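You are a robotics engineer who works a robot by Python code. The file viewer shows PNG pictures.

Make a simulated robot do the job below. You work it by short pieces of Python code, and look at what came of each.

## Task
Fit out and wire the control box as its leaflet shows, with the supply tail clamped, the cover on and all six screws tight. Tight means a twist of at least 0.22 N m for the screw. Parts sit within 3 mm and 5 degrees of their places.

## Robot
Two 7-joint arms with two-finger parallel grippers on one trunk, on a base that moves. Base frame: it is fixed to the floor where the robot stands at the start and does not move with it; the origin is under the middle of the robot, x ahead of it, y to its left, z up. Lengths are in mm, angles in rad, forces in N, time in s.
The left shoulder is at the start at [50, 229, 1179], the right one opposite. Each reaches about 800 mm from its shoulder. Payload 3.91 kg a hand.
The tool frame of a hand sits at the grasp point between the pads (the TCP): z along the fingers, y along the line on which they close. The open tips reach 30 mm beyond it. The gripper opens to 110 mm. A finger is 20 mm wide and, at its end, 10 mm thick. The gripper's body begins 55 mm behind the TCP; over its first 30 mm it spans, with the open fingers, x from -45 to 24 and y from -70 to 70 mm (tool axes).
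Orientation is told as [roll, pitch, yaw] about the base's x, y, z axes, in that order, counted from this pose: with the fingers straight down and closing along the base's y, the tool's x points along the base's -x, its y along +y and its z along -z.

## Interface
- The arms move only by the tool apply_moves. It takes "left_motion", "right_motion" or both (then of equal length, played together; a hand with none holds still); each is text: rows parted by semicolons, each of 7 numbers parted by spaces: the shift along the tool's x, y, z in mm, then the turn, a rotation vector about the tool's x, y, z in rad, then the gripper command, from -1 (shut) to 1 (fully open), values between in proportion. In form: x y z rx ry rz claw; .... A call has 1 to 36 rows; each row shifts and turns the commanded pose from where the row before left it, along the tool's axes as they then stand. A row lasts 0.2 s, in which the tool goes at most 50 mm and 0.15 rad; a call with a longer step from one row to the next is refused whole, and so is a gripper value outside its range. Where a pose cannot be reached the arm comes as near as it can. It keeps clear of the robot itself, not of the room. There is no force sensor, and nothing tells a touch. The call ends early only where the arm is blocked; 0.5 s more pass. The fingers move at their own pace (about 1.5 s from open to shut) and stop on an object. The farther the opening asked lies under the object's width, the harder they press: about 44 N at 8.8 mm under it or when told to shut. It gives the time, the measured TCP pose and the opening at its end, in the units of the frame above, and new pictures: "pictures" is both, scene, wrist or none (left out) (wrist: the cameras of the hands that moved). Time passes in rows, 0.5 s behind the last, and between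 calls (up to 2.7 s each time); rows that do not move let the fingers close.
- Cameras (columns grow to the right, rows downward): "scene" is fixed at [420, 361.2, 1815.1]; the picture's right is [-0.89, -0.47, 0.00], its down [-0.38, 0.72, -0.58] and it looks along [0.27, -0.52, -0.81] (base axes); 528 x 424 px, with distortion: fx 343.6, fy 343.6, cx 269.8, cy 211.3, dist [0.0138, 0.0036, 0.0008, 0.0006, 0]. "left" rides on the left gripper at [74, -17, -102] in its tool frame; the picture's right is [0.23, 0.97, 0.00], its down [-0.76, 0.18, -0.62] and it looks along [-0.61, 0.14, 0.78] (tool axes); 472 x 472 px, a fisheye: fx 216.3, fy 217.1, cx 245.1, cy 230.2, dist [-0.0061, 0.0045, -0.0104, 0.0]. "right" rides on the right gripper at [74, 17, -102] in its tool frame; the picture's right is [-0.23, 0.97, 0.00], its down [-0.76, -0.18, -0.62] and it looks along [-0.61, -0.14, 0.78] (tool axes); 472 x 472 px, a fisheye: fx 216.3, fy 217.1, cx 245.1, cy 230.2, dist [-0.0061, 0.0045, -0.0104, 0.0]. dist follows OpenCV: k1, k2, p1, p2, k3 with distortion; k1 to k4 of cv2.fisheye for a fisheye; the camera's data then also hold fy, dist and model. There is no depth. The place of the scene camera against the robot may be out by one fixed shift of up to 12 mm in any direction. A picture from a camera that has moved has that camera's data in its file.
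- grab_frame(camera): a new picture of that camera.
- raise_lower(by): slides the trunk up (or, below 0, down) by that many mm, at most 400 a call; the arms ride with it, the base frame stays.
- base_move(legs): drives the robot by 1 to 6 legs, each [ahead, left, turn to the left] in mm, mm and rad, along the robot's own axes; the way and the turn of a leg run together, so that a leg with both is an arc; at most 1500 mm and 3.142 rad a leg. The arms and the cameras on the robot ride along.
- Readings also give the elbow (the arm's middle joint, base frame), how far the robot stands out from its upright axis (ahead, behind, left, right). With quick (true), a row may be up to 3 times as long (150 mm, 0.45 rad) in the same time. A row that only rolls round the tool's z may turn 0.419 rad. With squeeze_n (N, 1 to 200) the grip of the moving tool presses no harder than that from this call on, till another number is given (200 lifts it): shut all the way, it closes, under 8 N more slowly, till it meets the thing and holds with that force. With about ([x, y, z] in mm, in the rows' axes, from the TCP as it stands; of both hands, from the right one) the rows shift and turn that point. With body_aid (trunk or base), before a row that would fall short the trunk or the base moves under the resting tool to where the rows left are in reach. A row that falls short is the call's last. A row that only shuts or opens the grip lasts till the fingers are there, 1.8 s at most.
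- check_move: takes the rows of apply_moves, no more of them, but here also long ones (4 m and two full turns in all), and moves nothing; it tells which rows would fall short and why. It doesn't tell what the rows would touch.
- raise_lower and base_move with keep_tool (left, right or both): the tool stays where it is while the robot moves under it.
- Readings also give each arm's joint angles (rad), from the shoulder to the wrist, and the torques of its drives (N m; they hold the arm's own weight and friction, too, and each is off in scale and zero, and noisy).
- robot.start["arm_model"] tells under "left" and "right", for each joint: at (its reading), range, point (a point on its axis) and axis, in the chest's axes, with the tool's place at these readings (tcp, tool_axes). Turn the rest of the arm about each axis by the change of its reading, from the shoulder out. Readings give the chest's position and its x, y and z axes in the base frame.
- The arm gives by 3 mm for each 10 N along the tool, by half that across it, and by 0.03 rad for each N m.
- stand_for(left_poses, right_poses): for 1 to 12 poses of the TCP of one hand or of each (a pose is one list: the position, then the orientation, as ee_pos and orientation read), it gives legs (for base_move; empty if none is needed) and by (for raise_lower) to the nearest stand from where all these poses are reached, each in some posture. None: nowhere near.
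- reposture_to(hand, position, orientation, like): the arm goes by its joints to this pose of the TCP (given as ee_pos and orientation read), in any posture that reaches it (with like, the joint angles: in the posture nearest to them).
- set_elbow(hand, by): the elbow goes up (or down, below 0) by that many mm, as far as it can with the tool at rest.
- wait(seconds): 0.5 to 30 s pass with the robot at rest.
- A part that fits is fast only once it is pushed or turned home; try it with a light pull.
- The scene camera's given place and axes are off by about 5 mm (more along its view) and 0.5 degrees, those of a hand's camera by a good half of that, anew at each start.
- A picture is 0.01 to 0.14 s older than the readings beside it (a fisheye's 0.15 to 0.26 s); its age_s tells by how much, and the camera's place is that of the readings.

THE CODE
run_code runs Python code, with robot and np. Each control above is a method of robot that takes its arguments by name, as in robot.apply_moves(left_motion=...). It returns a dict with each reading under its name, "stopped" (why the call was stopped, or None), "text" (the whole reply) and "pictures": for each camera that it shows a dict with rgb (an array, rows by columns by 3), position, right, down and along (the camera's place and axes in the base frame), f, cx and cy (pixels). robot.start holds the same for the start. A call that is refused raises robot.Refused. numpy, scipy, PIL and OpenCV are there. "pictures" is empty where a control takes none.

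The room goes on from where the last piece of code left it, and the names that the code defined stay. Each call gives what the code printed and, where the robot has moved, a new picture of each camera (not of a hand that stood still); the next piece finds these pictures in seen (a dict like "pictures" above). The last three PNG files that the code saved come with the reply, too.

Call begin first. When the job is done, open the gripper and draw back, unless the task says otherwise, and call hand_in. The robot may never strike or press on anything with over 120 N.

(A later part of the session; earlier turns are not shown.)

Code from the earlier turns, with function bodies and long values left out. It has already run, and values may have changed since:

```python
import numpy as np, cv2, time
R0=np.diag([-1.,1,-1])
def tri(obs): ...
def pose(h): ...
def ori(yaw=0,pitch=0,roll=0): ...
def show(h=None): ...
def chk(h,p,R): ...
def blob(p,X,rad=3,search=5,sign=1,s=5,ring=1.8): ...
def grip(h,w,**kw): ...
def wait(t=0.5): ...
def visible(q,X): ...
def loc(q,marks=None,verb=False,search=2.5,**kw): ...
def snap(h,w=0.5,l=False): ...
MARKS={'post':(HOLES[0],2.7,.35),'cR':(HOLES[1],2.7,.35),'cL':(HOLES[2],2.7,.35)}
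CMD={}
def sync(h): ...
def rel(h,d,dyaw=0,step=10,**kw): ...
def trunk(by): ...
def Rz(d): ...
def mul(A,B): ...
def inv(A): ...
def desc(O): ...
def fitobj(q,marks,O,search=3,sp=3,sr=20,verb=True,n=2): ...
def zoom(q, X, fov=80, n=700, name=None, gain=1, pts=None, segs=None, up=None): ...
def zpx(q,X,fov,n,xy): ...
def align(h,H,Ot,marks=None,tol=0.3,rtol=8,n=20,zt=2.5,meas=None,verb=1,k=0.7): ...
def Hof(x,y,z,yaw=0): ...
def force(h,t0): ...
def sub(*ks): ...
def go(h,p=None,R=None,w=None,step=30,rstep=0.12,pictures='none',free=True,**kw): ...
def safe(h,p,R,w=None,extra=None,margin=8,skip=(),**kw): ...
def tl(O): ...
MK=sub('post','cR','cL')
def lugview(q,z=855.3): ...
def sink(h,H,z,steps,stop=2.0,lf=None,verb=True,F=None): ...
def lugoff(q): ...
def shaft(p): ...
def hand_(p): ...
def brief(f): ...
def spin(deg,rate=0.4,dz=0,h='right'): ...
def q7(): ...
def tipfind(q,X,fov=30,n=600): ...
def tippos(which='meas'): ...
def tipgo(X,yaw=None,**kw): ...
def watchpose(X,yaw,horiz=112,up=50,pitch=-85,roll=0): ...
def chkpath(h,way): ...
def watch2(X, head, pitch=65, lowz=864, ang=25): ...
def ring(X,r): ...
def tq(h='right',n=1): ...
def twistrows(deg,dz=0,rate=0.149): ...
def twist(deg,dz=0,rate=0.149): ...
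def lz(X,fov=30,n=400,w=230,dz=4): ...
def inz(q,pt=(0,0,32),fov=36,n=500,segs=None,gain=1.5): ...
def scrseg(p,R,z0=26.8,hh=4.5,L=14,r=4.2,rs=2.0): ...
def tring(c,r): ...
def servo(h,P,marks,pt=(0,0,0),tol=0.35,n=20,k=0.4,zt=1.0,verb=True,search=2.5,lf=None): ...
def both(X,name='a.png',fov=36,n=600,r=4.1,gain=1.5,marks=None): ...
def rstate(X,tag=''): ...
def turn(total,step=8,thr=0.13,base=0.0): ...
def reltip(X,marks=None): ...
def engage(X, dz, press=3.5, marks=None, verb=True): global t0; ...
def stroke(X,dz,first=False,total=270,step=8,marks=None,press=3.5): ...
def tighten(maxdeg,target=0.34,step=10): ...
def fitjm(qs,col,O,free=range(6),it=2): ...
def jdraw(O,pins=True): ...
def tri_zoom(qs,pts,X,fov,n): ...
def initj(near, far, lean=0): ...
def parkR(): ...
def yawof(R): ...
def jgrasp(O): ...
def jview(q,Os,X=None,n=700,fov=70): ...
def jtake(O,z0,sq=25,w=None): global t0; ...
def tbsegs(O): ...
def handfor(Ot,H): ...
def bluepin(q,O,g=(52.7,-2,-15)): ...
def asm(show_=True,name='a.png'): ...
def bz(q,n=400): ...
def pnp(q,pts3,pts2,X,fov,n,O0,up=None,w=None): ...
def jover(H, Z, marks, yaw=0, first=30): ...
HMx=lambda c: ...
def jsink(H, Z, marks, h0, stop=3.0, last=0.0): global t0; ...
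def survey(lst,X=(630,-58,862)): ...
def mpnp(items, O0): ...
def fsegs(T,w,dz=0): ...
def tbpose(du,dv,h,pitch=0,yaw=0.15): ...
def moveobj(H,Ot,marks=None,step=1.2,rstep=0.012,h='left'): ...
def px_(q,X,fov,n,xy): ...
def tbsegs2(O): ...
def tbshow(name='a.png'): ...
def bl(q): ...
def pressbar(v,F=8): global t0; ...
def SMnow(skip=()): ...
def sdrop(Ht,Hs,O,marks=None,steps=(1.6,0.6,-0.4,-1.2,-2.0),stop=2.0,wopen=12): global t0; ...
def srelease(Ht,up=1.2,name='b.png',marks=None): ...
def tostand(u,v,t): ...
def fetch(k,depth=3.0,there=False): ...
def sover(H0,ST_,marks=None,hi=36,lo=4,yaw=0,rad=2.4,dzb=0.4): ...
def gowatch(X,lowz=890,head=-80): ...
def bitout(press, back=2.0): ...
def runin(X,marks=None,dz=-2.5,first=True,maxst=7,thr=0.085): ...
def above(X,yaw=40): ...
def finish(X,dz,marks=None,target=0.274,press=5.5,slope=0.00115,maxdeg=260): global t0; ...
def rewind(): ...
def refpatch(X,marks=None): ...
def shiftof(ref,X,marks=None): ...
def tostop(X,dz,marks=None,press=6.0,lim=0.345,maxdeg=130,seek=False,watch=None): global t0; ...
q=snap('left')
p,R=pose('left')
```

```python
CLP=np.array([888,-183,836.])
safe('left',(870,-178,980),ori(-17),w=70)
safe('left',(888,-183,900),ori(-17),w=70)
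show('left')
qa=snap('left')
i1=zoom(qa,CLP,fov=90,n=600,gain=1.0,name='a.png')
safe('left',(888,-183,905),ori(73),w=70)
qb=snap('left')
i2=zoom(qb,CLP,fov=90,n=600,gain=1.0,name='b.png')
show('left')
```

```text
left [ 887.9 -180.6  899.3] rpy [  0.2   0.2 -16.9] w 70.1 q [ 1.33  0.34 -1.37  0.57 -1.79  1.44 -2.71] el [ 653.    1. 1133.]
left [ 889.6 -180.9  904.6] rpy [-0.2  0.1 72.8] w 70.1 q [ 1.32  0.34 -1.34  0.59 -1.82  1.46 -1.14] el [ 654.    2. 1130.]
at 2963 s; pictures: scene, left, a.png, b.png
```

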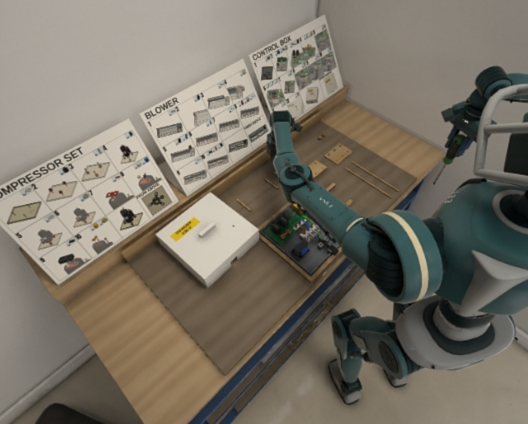

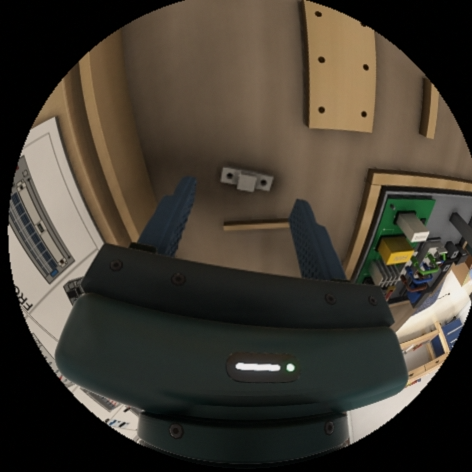

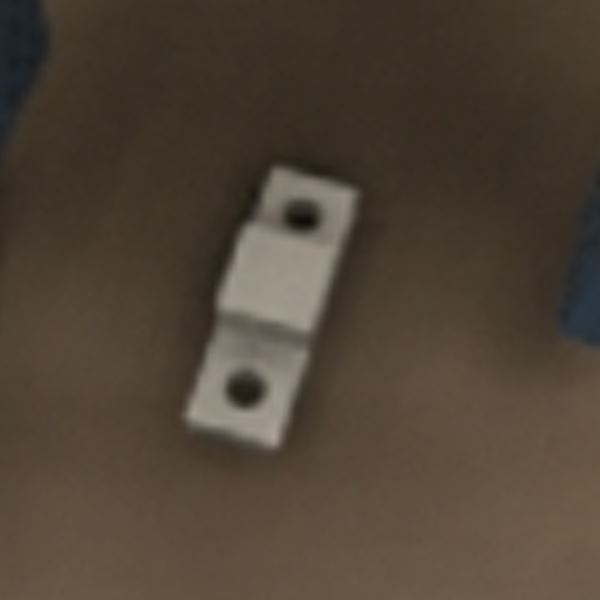

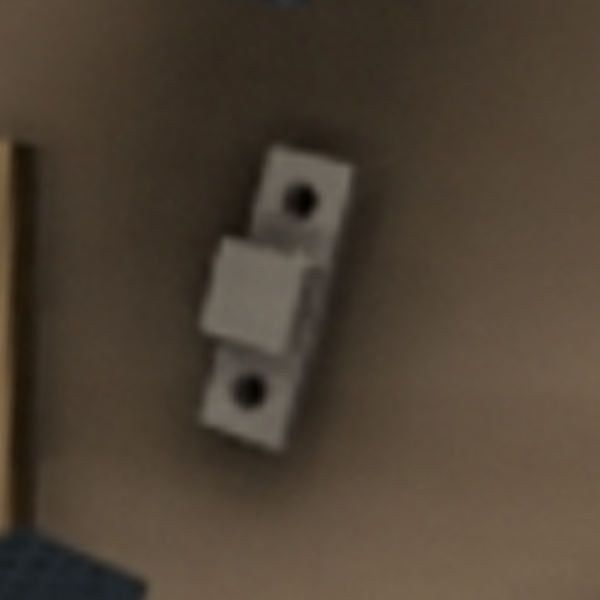

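```python
print(zpx(qa,CLP,90,600,(301,215)),px_(qa,CLP,90,600,(301,215)))
import dis
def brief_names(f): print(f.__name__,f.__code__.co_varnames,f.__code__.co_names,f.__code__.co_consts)
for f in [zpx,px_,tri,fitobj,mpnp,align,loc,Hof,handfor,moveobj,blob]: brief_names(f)
```

```text
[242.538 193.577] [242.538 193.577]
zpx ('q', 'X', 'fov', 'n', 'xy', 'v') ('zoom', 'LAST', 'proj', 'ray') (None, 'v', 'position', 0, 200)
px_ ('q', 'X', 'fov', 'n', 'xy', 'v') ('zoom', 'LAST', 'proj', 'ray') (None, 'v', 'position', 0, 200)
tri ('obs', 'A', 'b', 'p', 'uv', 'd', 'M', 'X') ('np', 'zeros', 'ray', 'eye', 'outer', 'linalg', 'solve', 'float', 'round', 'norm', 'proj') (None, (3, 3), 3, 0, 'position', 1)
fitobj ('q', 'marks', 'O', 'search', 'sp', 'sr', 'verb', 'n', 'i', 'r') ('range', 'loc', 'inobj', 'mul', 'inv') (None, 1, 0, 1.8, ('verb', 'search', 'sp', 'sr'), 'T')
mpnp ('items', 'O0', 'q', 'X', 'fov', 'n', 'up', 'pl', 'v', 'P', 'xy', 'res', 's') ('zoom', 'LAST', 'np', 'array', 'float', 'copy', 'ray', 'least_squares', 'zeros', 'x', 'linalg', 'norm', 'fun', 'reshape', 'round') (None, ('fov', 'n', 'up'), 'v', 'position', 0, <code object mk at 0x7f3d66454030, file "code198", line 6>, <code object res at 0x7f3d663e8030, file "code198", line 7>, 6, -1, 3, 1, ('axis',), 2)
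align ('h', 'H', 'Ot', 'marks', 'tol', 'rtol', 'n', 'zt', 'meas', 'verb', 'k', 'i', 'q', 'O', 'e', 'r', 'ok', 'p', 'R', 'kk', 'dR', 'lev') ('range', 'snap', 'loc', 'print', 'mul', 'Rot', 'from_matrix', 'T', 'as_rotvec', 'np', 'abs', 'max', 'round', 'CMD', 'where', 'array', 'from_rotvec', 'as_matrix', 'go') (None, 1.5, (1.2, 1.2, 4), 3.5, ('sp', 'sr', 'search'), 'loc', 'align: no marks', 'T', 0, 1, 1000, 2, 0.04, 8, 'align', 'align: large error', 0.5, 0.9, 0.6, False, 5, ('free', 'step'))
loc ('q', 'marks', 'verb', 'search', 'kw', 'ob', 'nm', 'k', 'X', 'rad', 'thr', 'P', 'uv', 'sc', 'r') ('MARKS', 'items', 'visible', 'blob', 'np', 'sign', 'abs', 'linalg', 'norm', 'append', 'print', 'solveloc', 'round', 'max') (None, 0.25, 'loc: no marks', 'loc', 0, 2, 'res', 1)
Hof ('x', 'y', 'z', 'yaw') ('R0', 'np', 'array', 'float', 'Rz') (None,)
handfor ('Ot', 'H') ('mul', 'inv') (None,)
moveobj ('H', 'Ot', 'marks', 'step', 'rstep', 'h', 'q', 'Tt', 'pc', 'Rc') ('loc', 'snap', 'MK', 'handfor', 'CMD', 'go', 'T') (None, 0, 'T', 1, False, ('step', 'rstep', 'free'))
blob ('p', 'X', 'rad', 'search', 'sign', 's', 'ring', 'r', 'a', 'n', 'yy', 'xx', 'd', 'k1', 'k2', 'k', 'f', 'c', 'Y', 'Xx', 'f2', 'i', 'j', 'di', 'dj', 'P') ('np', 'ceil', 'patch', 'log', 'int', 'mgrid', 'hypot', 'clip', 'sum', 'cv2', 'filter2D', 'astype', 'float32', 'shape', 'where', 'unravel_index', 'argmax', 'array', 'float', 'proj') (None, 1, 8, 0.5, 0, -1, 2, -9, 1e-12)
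at 2963 s; pictures: none, as the robot has not moved
```

```python
fe={'hF':((301,215),(301,200)),'hN':((244,388),(250,390)),
'bFL':((247,224),(222,237)),'bFR':((339,245),(303,259)),'bNR':((311,337),(280,353)),'bNL':((216,315),(200,329)),
'pFL':((276,166),(272,145)),'pFR':((359,188),(354,165)),'pNL':((184,417),(199,424)),'pNR':((278,443),(280,449))}
CF={}
for k,(a,b) in fe.items():
    r=tri([(qa,zpx(qa,CLP,90,600,a)),(qb,zpx(qb,CLP,90,600,b))])
    CF[k]=r[0]; print(k,r)
print(np.linalg.norm(CF['hF']-CF['hN']))
```

```text
hF (array([ 902.88 , -183.15 ,  835.452]), [0.2, 0.2])
hN (array([ 874.084, -174.78 ,  835.596]), [0.3, 0.3])
bFL (array([ 896.696, -174.572,  844.193]), [0.6, 0.6])
bFR (array([ 893.075, -187.961,  845.169]), [0.6, 0.7])
bNR (array([ 879.494, -183.766,  843.372]), [1.0, 1.0])
bNL (array([ 882.999, -170.238,  842.477]), [1.0, 0.9])
pFL (array([ 911.134, -179.028,  836.571]), [0.5, 0.5])
pFR (array([ 907.496, -192.147,  836.407]), [0.3, 0.3])
pNL (array([ 868.901, -166.468,  836.804]), [0.1, 0.1])
pNR (array([ 865.486, -179.893,  836.107]), [0.1, 0.1])
29.987900432421064
at 2963 s; pictures: none, as the robot has not moved
```

```python
c=(CF['hF']+CF['hN'])/2; d=CF['hF']-CF['hN']; cy=np.degrees(np.arctan2(d[1],d[0])); print(c,cy)
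OC=(np.array([c[0],c[1],836.2]),Rz(cy) if abs(Rz(90)[0,0])<1e-6 else Rz(np.radians(cy)))
print(OC)
KM={'kF':(OC[0]+OC[1]@[15,0,0],2.6,0.35),'kN':(OC[0]+OC[1]@[-15,0,0],2.6,0.35)}
safe('left',(c[0],c[1]-1.5,900),ori(cy),w=40)
go('left',(c[0],c[1]-1.5,882),ori(cy),step=6)
q=loc(snap('left'),KM,verb=True,search=4)
print(desc(q['T']) if q else None); show('left')
def cdraw(O):
    S=[]
    def box(hx,hy,z0,z1):
        P=[np.array([sx*hx,sy*hy,z1]) for sx,sy in [(1,1),(1,-1),(-1,-1),(-1,1)]]
        for i in range(4):
            S.append((O[0]+O[1]@P[i],O[0]+O[1]@P[(i+1)%4]))
            S.append((O[0]+O[1]@P[i],O[0]+O[1]@np.array([P[i][0],P[i][1],z0])))
    box(22,7,-4,0); box(7,7,0,8)
    for sx in (-15,15):
        a=np.linspace(0,2*np.pi,13)
        P=[O[0]+O[1]@np.array([sx+2.7*np.cos(t),2.7*np.sin(t),0]) for t in a]
        S+=list(zip(P[:-1],P[1:]))
    return S
zoom(q,OC[0],fov=70,n=700,segs=cdraw(OC),name='a.png',gain=1.3)
```

```text
[ 888.482 -178.965  835.524] -16.206838872510033
(array([ 888.482, -178.965,  836.2  ]), array([[ 0.96 ,  0.279,  0.   ],
       [-0.279,  0.96 , -0.   ],
       [-0.   ,  0.   ,  1.   ]]))
loc ['kF', 'kN'] [ 0.13  0.87  0.53  0.09 -0.12 -0.15] res 0.12
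[ 889.71 -180.13  883.07 -179.88    0.04  163.73]
left [ 889.3 -181.4  882.8] rpy [ -0.1  -0.1 -16.3] w 39.9 q [ 1.31  0.31 -1.4   0.52 -1.77  1.4  -2.72] el [ 652.   -5. 1130.]
at 2969 s; pictures: scene, left, a.png
```

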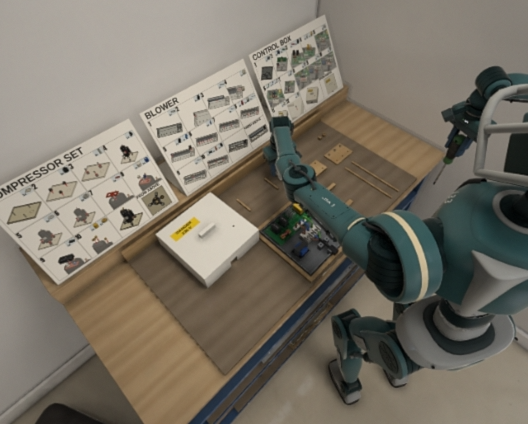

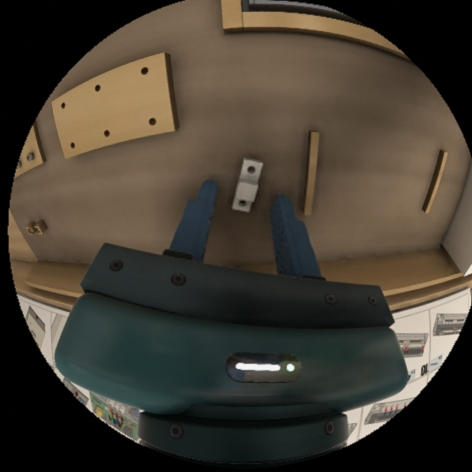

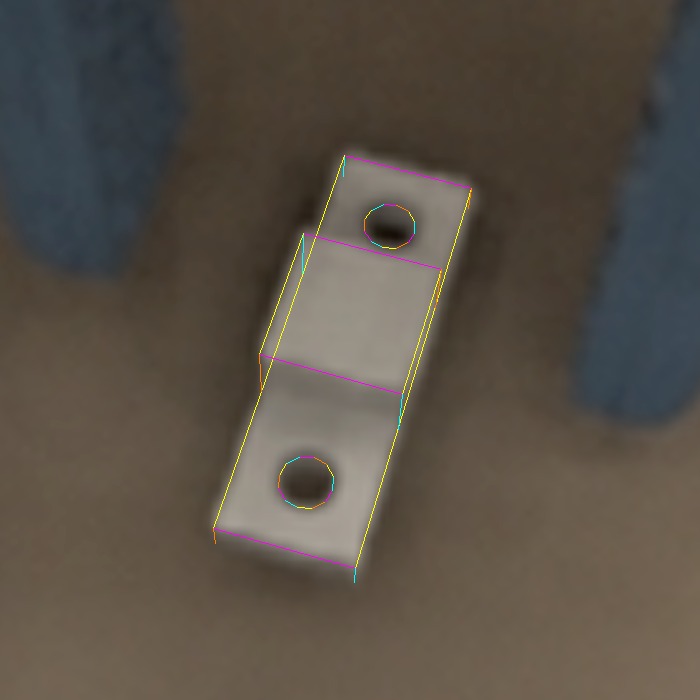

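```python
tgt=np.array([c[0],c[1],875.])
servo('left',np.array([c[0],c[1],880.]),KM,tol=0.5,verb=False)
rel('left',(0,0,-8),step=3)
servo('left',np.array([c[0],c[1],870.]),KM,tol=0.4,verb=False)
grip('left',26)
rel('left',(0,0,-3),step=2)
servo('left',np.array([c[0],c[1],864.6]),KM,tol=0.4,verb=True,zt=0.6)
q=loc(snap('left'),KM,verb=True)
print(desc(q['T'])); show('left')
zoom(q,OC[0],fov=70,n=700,segs=cdraw(OC),name='a.png',gain=1.3)
```

```text
Traceback (most recent call last):
  File "code245", line 4, in <module>
    servo('left',np.array([c[0],c[1],870.]),KM,tol=0.4,verb=False)
    ~~~~~^^^^^^^^^^^^^^^^^^^^^^^^^^^^^^^^^^^^^^^^^^^^^^^^^^^^^^^^^
  File "code162", line 5, in servo
    if 'loc' not in q: raise Halt('no marks')
                       ^^^^^^^^^^^^^^^^^^^^^^
Halt: no marks
at 2974 s; pictures: scene, left
```

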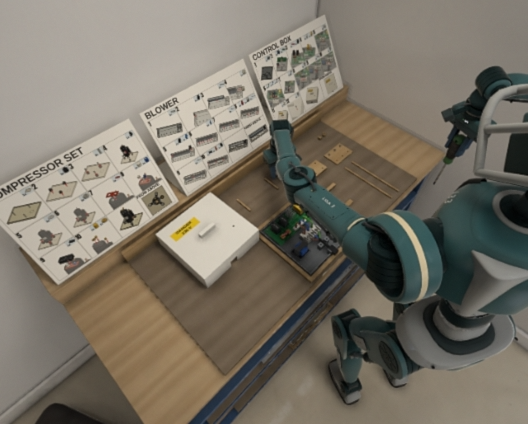

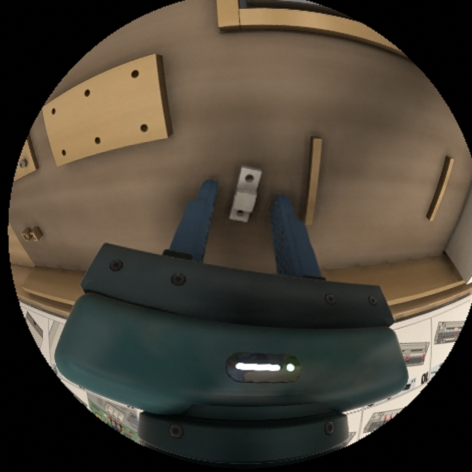

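```python
q=snap('left'); show('left')
for k,(X,rad,thr) in KM.items():
    print(k,visible(q,X) if 'visible' in globals() else None, blob(q,X,rad,4,1))
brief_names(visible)
zoom(q,OC[0],fov=70,n=700,segs=cdraw(OC),name='a.png',gain=1.3)
```

```text
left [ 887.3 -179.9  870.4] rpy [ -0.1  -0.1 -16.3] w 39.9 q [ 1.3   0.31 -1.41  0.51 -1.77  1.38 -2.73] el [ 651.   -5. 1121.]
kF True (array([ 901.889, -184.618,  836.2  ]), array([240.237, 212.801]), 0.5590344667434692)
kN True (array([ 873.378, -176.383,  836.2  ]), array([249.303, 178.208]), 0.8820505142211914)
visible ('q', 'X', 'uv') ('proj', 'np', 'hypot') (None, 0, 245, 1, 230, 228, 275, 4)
at 2974 s; pictures: scene, a.png
```

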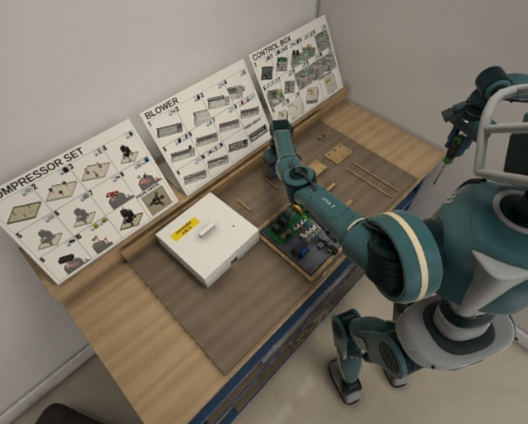

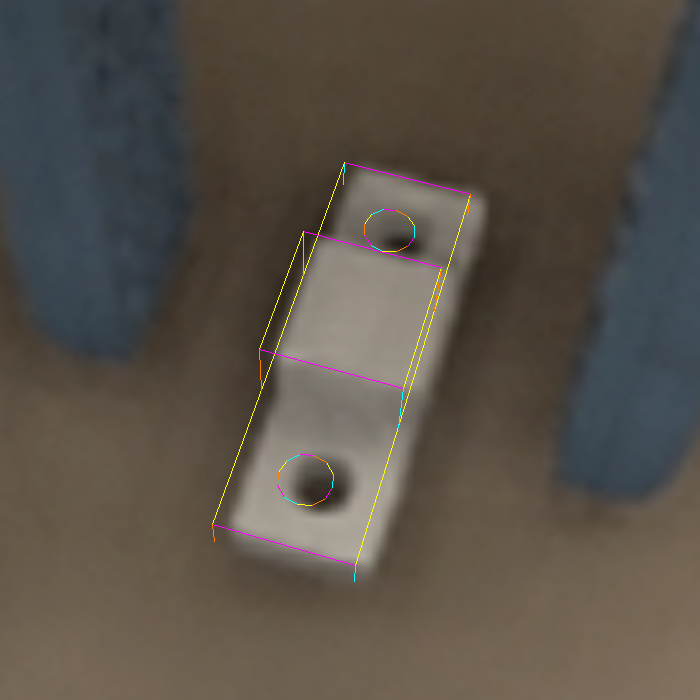

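```python
KN={'kN':KM['kN']}
servo('left',np.array([c[0],c[1],869.]),KN,tol=0.4,verb=False,search=4.5)
grip('left',26)
rel('left',(0,0,-2.5),step=2)
servo('left',np.array([c[0],c[1],864.8]),KN,tol=0.4,verb=True,zt=0.6,search=4.5)
q=loc(snap('left'),KN,verb=True,search=4.5)
print(desc(q['T'])); show('left')
zoom(q,OC[0],fov=70,n=700,segs=cdraw(OC),name='a.png',gain=1.3)
```

```text
servo not converged
servo [0.72, 0.76, 0.89, 0.65, 1.1, 0.32, 0.65, 0.9, 0.78, 0.97, 0.52, 0.56, 0.99, 0.95, 0.88, 0.88, 0.73, 0.56, 0.89, 0.95] [-0.94 -0.12  0.11]
loc ['kN'] [ 0.95  0.96  0.32  0.08 -0.06 -0.05] res 0.03
[ 889.5  -178.86  864.62 -179.91   -0.02  163.68]
left [ 887.9 -180.3  864.9] rpy [ -0.1   0.  -16.4] w 26.6 q [ 1.29  0.28 -1.41  0.45 -1.76  1.36 -2.76] el [ 648.  -13. 1119.]
at 3002 s; pictures: scene, left, a.png
```

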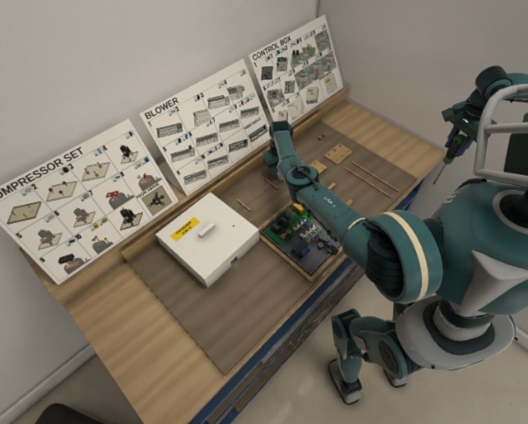

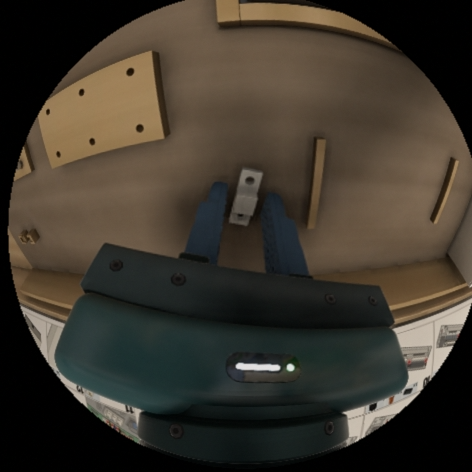

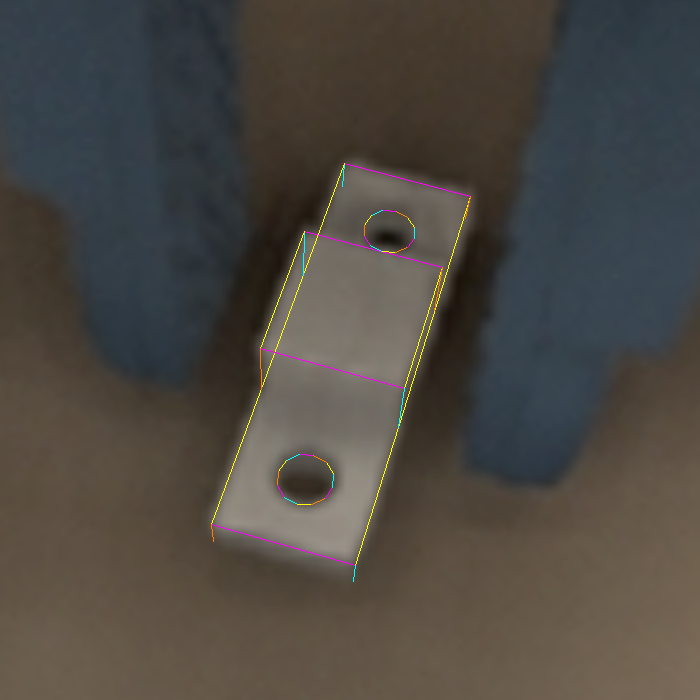

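```python
Tg=q['T']
grip('left',0,squeeze_n=25); wait(0.5)
show('left')
q1=snap('left')
trunk(10); trunk(30)
show('left')
q2=snap('left')
HC=mul(inv(Tg),OC); print(desc(HC))
# force centred in y, square to the fingers
HC=(np.array([HC[0][0],0.25,HC[0][2]]),R0.T@np.eye(3))
print(desc(HC))
i1=zoom(q1,mul(q1['T'],HC)[0],fov=60,n=600,segs=cdraw(mul(q1['T'],HC)),gain=1.3,name='a.png') if 'T' in q1 else print(q1.keys())
i2=zoom(q2,mul(q2['T'],HC)[0],fov=60,n=600,segs=cdraw(mul(q2['T'],HC)),gain=1.3,name='b.png') if 'T' in q2 else None
```

```text
left [ 888.  -180.2  864.8] rpy [ -0.1   0.  -16.3] w 13.3 q [ 1.29  0.28 -1.41  0.45 -1.76  1.36 -2.76] el [ 648.  -13. 1119.]
left [ 889.1 -179.8  904.4] rpy [  0.    0.1 -16.2] w 13.3 q [ 1.28  0.28 -1.38  0.44 -1.79  1.37 -2.76] el [ 644.  -13. 1160.]
[   0.94   -0.34   28.43 -179.91    0.02  179.88]
[  0.94   0.25  28.43 180.     0.   180.  ]
at 3006 s; pictures: scene, right, left, a.png, b.png
```

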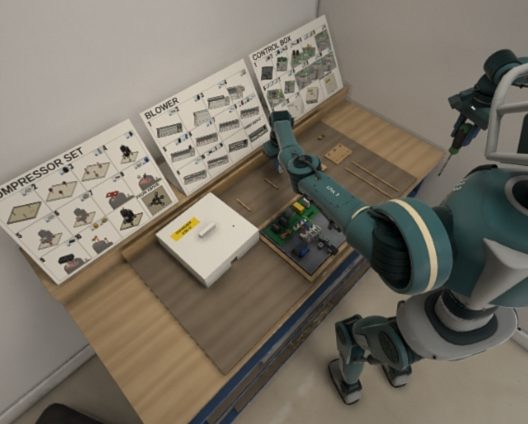

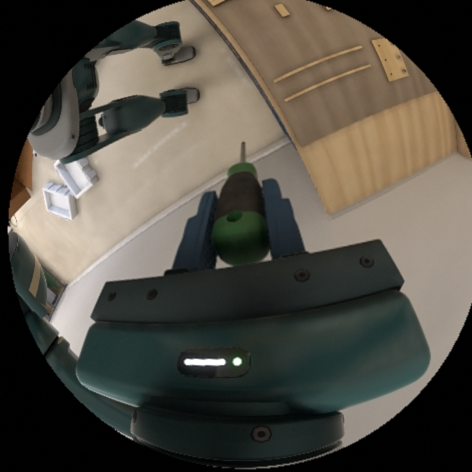

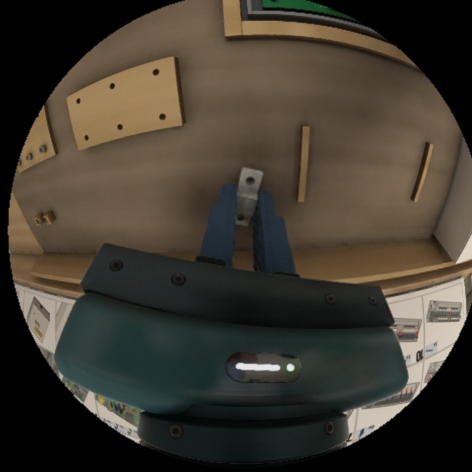

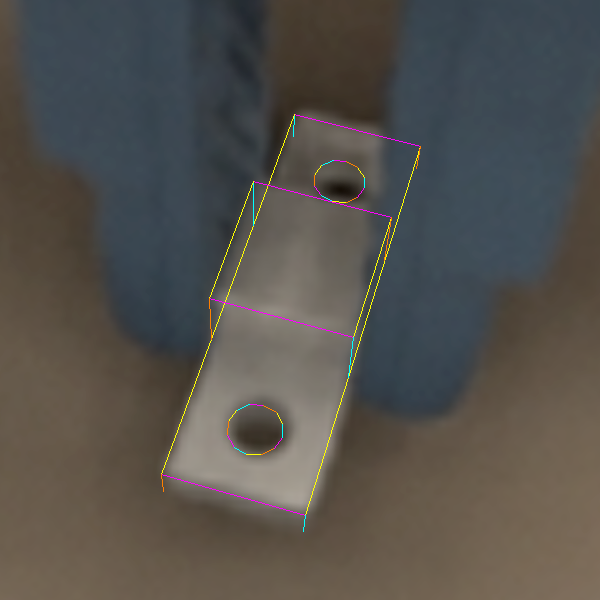

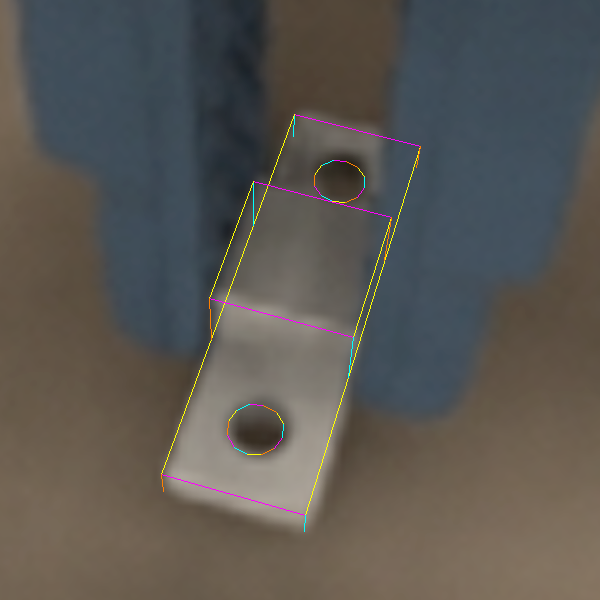

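```python
rel('left',(0,0,60),step=15)
tostand(205,-90,-0.4)
show()
cc=(MARKS['cR'][0]+MARKS['cL'][0])/2; dd=MARKS['cL'][0]-MARKS['cR'][0]
ya=np.degrees(np.arctan2(dd[1],dd[0])); print(cc,ya)
OT=(np.array([cc[0],cc[1],864.2]),Rz(ya))
Tt=handfor(OT,HC); print(desc(Tt))
print(chk('left',Tt[0]+[0,0,40],Tt[1]))
print(chk('left',Tt[0],Tt[1]))
```

```text
base [202.774 -87.946  -0.4  ] [425.0, 295.0, 558.0, 510.0]
left [ 651.8   -8.9 1070.7] rpy [ -0.1  -0.1 -22.7] w 13.3 q [ 1.46  1.06 -1.22  2.12 -1.49  1.81 -2.09] el [ 597.  277. 1188.]
right [ 464.9 -385.2 1129.5] rpy [  -0.2    0.  -102.8] w 31.3 q [ 1.9   0.86 -1.52  2.12 -1.22  1.71 -0.45] el [ 265. -603. 1273.]
[574.289 -60.317 860.195] 90.09861431366912
[574.54 -59.38 892.63 180.     0.   -89.9 ]
every row is in reach
every row is in reach
at 3013 s; pictures: scene, right, left
```

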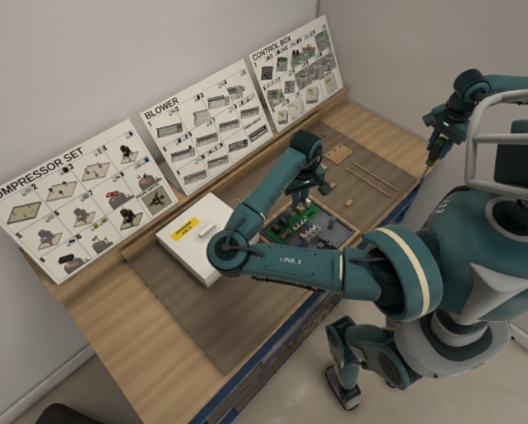

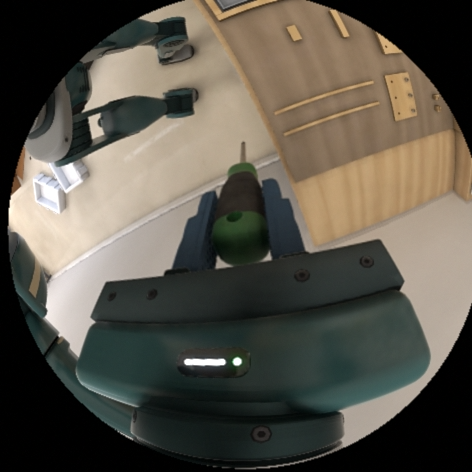

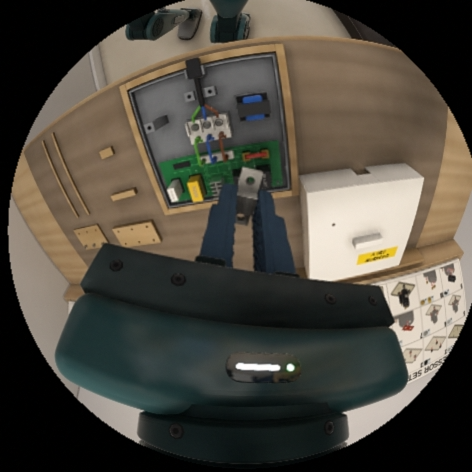

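```python
go('left',Tt[0]+[0,0,130],Tt[1])
go('left',Tt[0]+[0,0,50],Tt[1],step=15)
show('left')
q=loc(snap('left'),MK,verb=True,search=5)
print(desc(mul(q['T'],HC)))
for k in ['d0','d1','d2','d3','d4','d5','d6','d7','d8','d9','post','cR','cL']:
    X,rad,thr=MARKS[k]
    b=blob(q,X,rad,2.5,np.sign(thr)); print(k,visible(q,X),np.round(b[0]-X,2),round(b[2],2))
zoom(q,OT[0],fov=100,n=700,segs=cdraw(OT)+cdraw(mul(q['T'],HC)),gain=1.3,name='a.png')
```

```text
left [574.6 -59.4 939.9] rpy [-0.2  0.  90.2] w 13.3 q [ 1.24  0.9  -1.47  2.28 -1.83  1.59  0.2 ] el [ 613.  241. 1132.]
loc ['post', 'cR'] [-0.12 -0.5  -0.14 -0.38  0.41  0.77] res 0.26
[573.87 -60.42 911.01  -0.18  -0.06  90.24]
d0 True [-0.74 -0.06  0.  ] 0.3
d1 True [-1.11  1.28  0.  ] 0.17
d2 True [-0.53  0.49  0.  ] 0.16
d3 True [-0.49 -0.19  0.  ] 0.28
d4 True [-0.34 -0.04  0.  ] 0.36
d5 True [-0.33 -0.44  0.  ] 0.28
d6 True [0.46 0.91 0.  ] 0.07
d7 True [ 0.03 -0.69  0.  ] 0.28
d8 True [-0.23 -0.44  0.  ] 0.23
d9 True [-0.92 -0.75  0.  ] 0.16
post True [-0.07 -0.03  0.  ] 1.07
cR True [0.2  0.11 0.  ] 0.62
cL True [0.44 2.5  0.  ] 0.14
at 3019 s; pictures: scene, left, a.png
```

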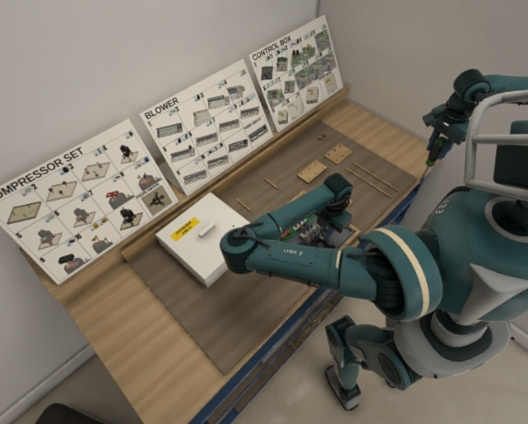

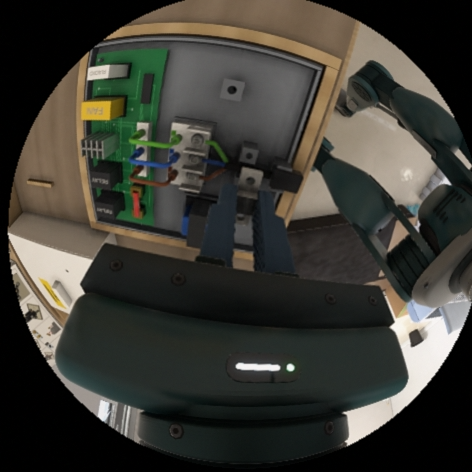

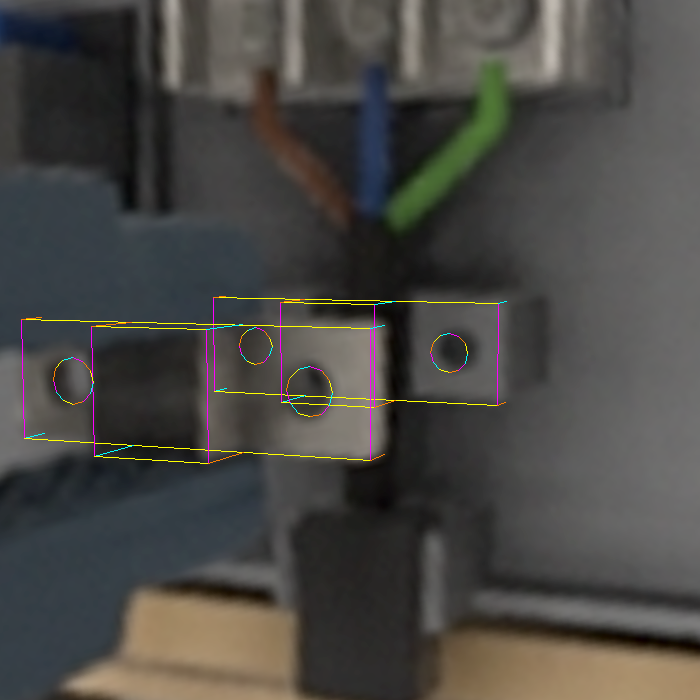

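```python
def up(O,h): return (O[0]+np.array([0,0,h]),O[1])
M1=sub('post','cR')
go('left',CMD['left'][0]+[0,0,-20],step=5,free=False)
align('left',HC,up(OT,27),M1,tol=0.3)
acc={k:[] for k in ['d0','d3','d4','d5','d7','d8']}
for i in range(3):
    wait(0.5)
    q=loc(snap('left'),M1,verb=True)
    for k in acc:
        X,rad,thr=MARKS[k]; b=blob(q,X,rad,2.0,-1)
        if b[2]>0.2: acc[k].append(b[0])
M2=sub('post')
for k,v in acc.items():
    if len(v)==3: M2[k]=(np.mean(v,0),1.3,-0.2); print(k,np.round(np.mean(v,0)-MARKS[k][0],2),np.round(np.std(v,0),2))
print(desc(mul(q['T'],HC)))
zoom(q,OT[0],fov=70,n=700,segs=cdraw(OT)+cdraw(mul(q['T'],HC)),gain=1.5,name='a.png')
```

```text
align 0 [ 0.64 -0.31 -0.2 ] [-0.6  2.4 -7.3]
align 2 [-0.15 -0.17 -1.4 ] [-1.6  4.  -0.9]
loc ['post'] [-0.48 -1.18 -0.06 -0.06  0.05 -0.19] res 0.02
loc ['post'] [-0.54 -1.19 -0.06 -0.06  0.05 -0.2 ] res 0.02
loc ['post'] [-0.54 -1.19 -0.06 -0.06  0.05 -0.2 ] res 0.02
d0 [ 0.41 -0.03  0.  ] [0.02 0.01 0.  ]
d3 [0.34 0.07 0.  ] [0.02 0.03 0.  ]
d4 [0.39 0.07 0.  ] [0.02 0.01 0.  ]
d5 [0.54 0.16 0.  ] [0.01 0.   0.  ]
d7 [1.04 0.24 0.  ] [0.06 0.04 0.  ]
d8 [0.89 0.43 0.  ] [0.01 0.05 0.  ]
[574.92 -60.02 894.38  -0.24  -0.1   89.66]
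at 3026 s; pictures: scene, left, a.png
```

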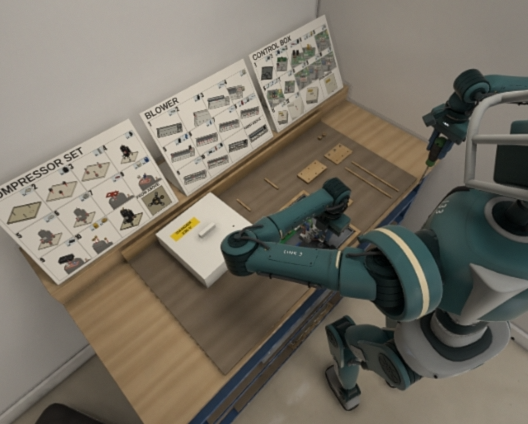

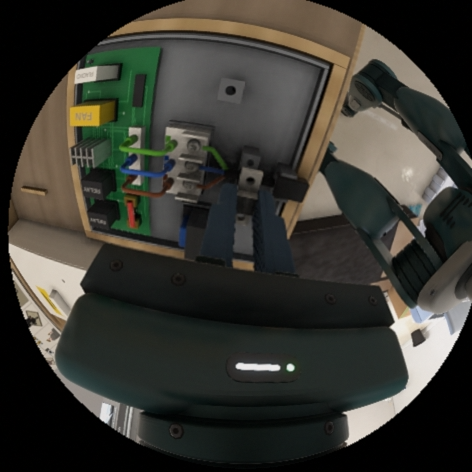

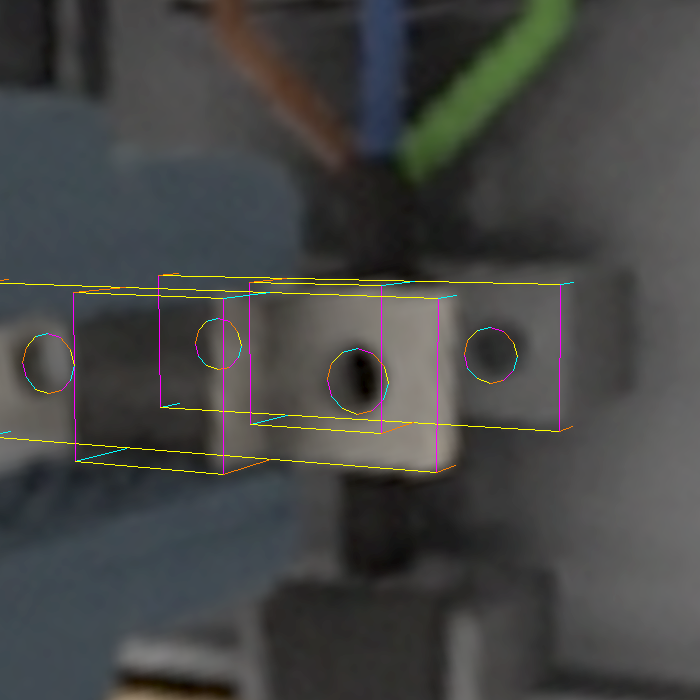

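```python
q=snap('left'); show('left')
for k in ['post','cR','d0','d3','d4','d5','d7','d8']:
    X,rad,thr=MARKS[k]
    b=blob(q,X,rad,3,np.sign(thr)); print(k,np.round(b[0]-X,2),round(b[2],2))
M3=sub('post','d0','d3','d4','d5','d7','d8'); M3['cR']=(MARKS['cR'][0],2.7,0.15)
q=loc(snap('left'),M3,verb=True); print(q['loc'][1].reshape(-1,2))
print(desc(mul(q['T'],HC)))
bs=[]
for k in ['cR','cL']:
    X=MARKS[k][0]; bs+=ring(X,2.7)
    P=[X+[sx*7,sy*7,0] for sx,sy in [(1,1),(1,-1),(-1,-1),(-1,1)]]
    bs+=[(P[i],P[(i+1)%4]) for i in range(4)]
zoom(q,MARKS['cR'][0],fov=45,n=700,segs=bs+cdraw(mul(q['T'],HC)),gain=2,name='a.png')
```

```text
left [575.5 -57.5 922.7] rpy [-0.3 -0.1 89.7] w 13.3 q [ 1.2   0.9  -1.49  2.26 -1.89  1.56  0.18] el [ 612.  238. 1122.]
post [0.56 1.21 0.  ] 1.09
cR [0.8  2.18 0.  ] 0.58
d0 [0.98 1.22 0.  ] 0.32
d3 [0.96 1.3  0.  ] 0.35
d4 [0.98 1.3  0.  ] 0.4
d5 [1.14 1.41 0.  ] 0.33
d7 [1.69 1.51 0.  ] 0.32
d8 [1.46 1.81 0.  ] 0.21
loc ['post', 'd0', 'd3', 'd4', 'd5', 'd7', 'd8'] [-0.63 -1.2  -0.54 -1.03  0.73  1.23] res 0.32
[[-0.066  0.002]
 [-0.072 -0.095]
 [-0.145 -0.051]
 [-0.012 -0.027]
 [ 0.034  0.029]
 [ 0.324  0.124]
 [ 0.218 -0.066]]
[574.81 -60.06 893.9   -0.2   -0.04  89.74]
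at 3027 s; pictures: scene, a.png
```

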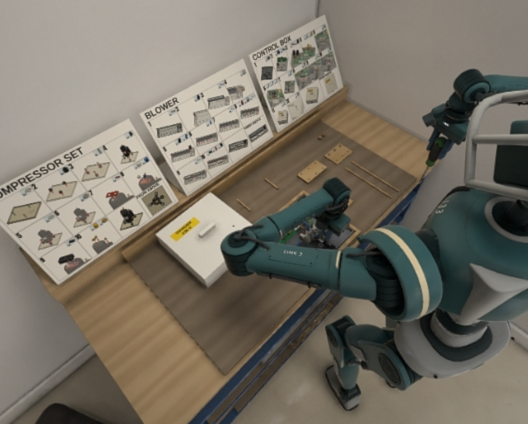

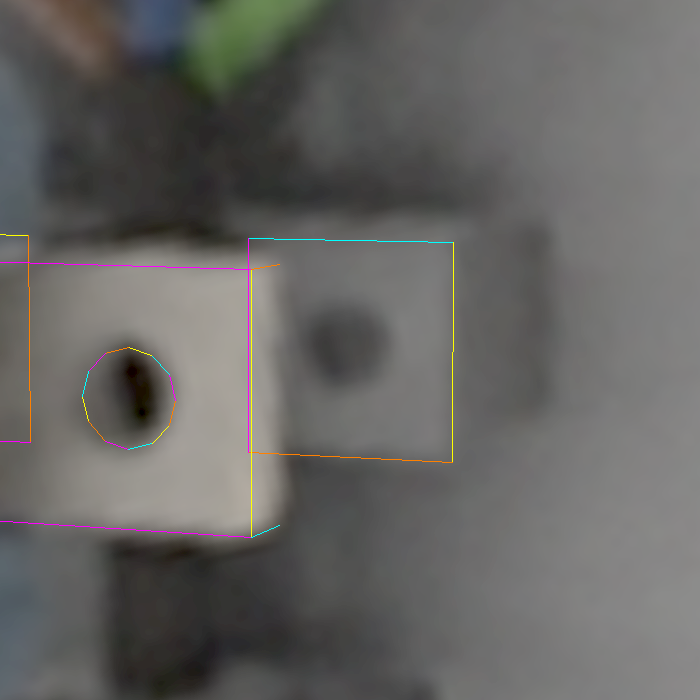

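```python
M3=sub('post','d0','d3','d4','d5')
OT2=(OT[0]+[0,0.15,0],OT[1])
moveobj(HC,up(OT2,12),M3,step=3)
align('left',HC,up(OT2,8),M3,tol=0.4,zt=1.5)
moveobj(HC,up(OT2,3.5),M3,step=1.5)
align('left',HC,up(OT2,3.0),M3,tol=0.25,zt=0.8,rtol=6)
q=loc(snap('left'),M3,verb=True)
print(desc(mul(q['T'],HC))); show('left')
zoom(q,MARKS['cR'][0]+[0,8,0],fov=60,n=700,segs=bs+cdraw(mul(q['T'],HC)),gain=2,name='a.png')
```

```text
align 0 [-0.93 -0.6  -2.76] [-2.3 -3.9  0.5]
align 2 [-0.35  0.26  0.  ] [-2.6 -3.9  0.4]
align 0 [ 0.86  0.27 -1.25] [-2.  -3.9 -0.1]
align 6 [ 0.18 -0.14  0.1 ] [4.1 2.5 0.2]
loc ['post', 'd0', 'd3', 'd4', 'd5'] [-0.2  -0.68  0.34 -0.12  0.05  0.9 ] res 0.2
[574.03 -60.03 867.13  -0.14   0.24  90.05]
left [574.3 -57.9 895.7] rpy [-0.2  0.3 90. ] w 13.3 q [ 1.14  0.9  -1.52  2.23 -1.96  1.5   0.17] el [ 605.  241. 1112.]
at 3039 s; pictures: scene, left, a.png
```

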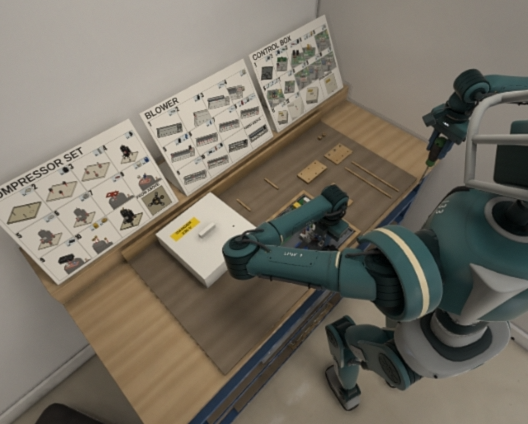

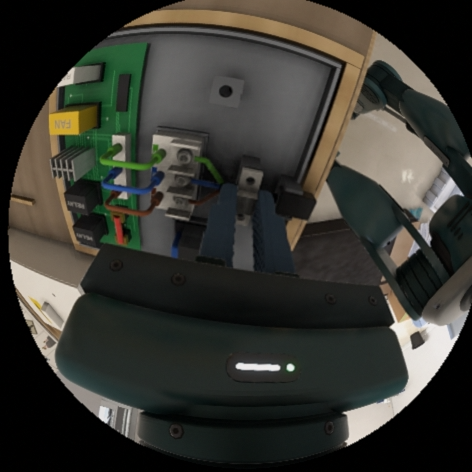

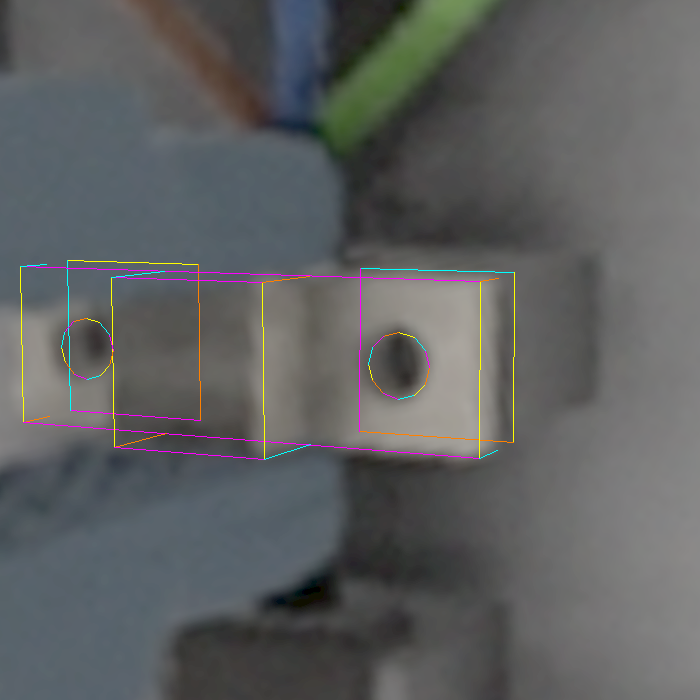

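```python
t0=tq('left',3)
for i in range(6):
    trunk(-1.0)
    q=loc(snap('left'),M3)
    F=force('left',t0)
    print(i,desc(mul(q['T'],HC)),np.round(F,1))
    if abs(F[2])>6: break
zoom(q,MARKS['cR'][0]+[0,8,0],fov=60,n=700,segs=bs+cdraw(mul(q['T'],HC)),gain=2,name='a.png')
```

```text
0 [574.1  -60.04 865.98  -0.18   0.28  90.07] [ 0.3  0.  -0.6]
1 [574.04 -60.15 865.16  -0.13   0.27  90.06] [ 0.  -0.1  0. ]
2 [574.09 -60.09 864.21  -0.14   0.23  90.06] [0.1 0.4 0.8]
3 [574.08 -60.13 864.18  -0.14   0.21  90.05] [-0.1  0.8  2.8]
4 [574.07 -60.14 864.18  -0.15   0.13  90.04] [-0.1  1.3  5.1]
5 [574.04 -60.17 864.18  -0.17   0.12  90.03] [-0.1  1.8  7.9]
at 3047 s; pictures: scene, right, left, a.png
```

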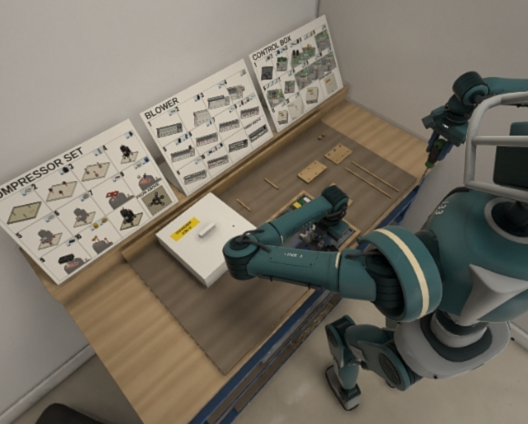

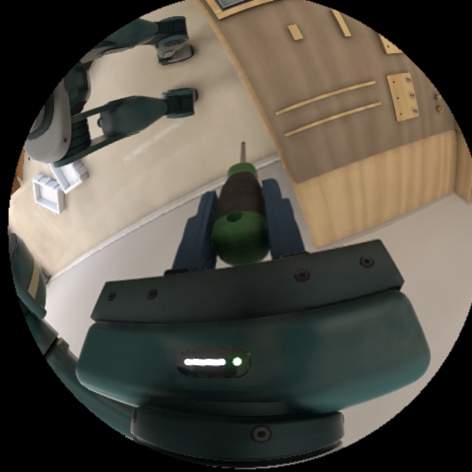

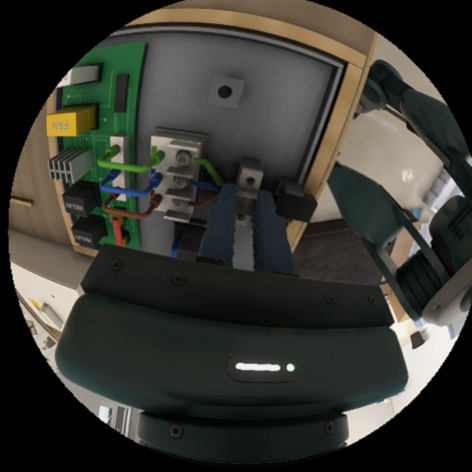

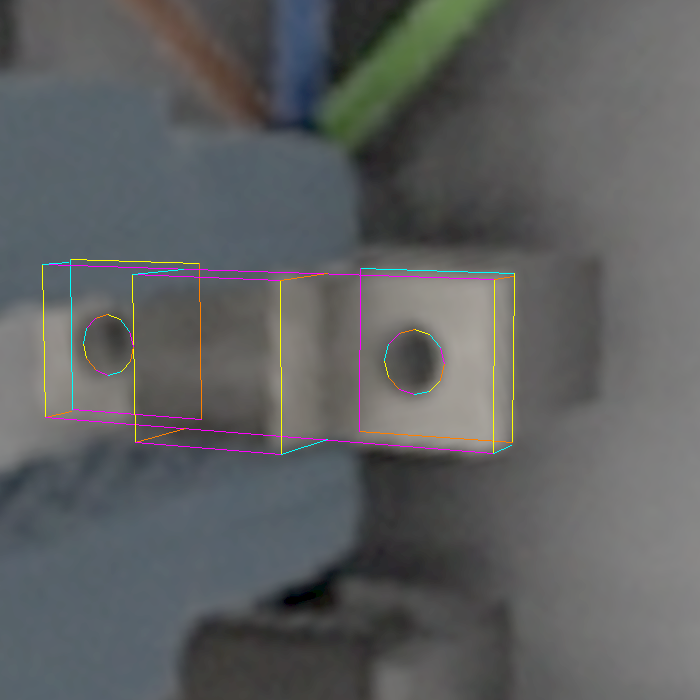

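```python
for dz in [-1,-1,2,2,1,0.8,0.8]:
    trunk(dz)
    q=loc(snap('left'),M3)
    F=force('left',t0)
    print(dz,desc(mul(q['T'],HC)),np.round(F,1))
zoom(q,MARKS['cR'][0]+[0,8,0],fov=60,n=700,segs=bs+cdraw(mul(q['T'],HC)),gain=2,name='a.png')
```

```text
-1 [574.05 -60.18 864.04  -0.22   0.12  90.03] [-0.2  2.4 10.4]
-1 [574.04 -60.18 864.1   -0.23   0.12  90.02] [-0.3  2.8 12.4]
2 [573.98 -60.25 864.34  -0.23   0.23  90.03] [1.1 0.1 7.1]
2 [574.   -60.21 864.19  -0.15   0.24  90.05] [0.4 0.6 3. ]
1 [573.89 -60.29 864.16  -0.13   0.3   90.08] [ 0.1 -0.2 -0.4]
0.8 [574.08 -60.18 864.17  -0.13   0.27  90.06] [0.3 0.  0. ]
0.8 [574.03 -60.25 865.32  -0.13   0.31  90.06] [-0.  -0.1  0.2]
at 3054 s; pictures: scene, right, a.png
```

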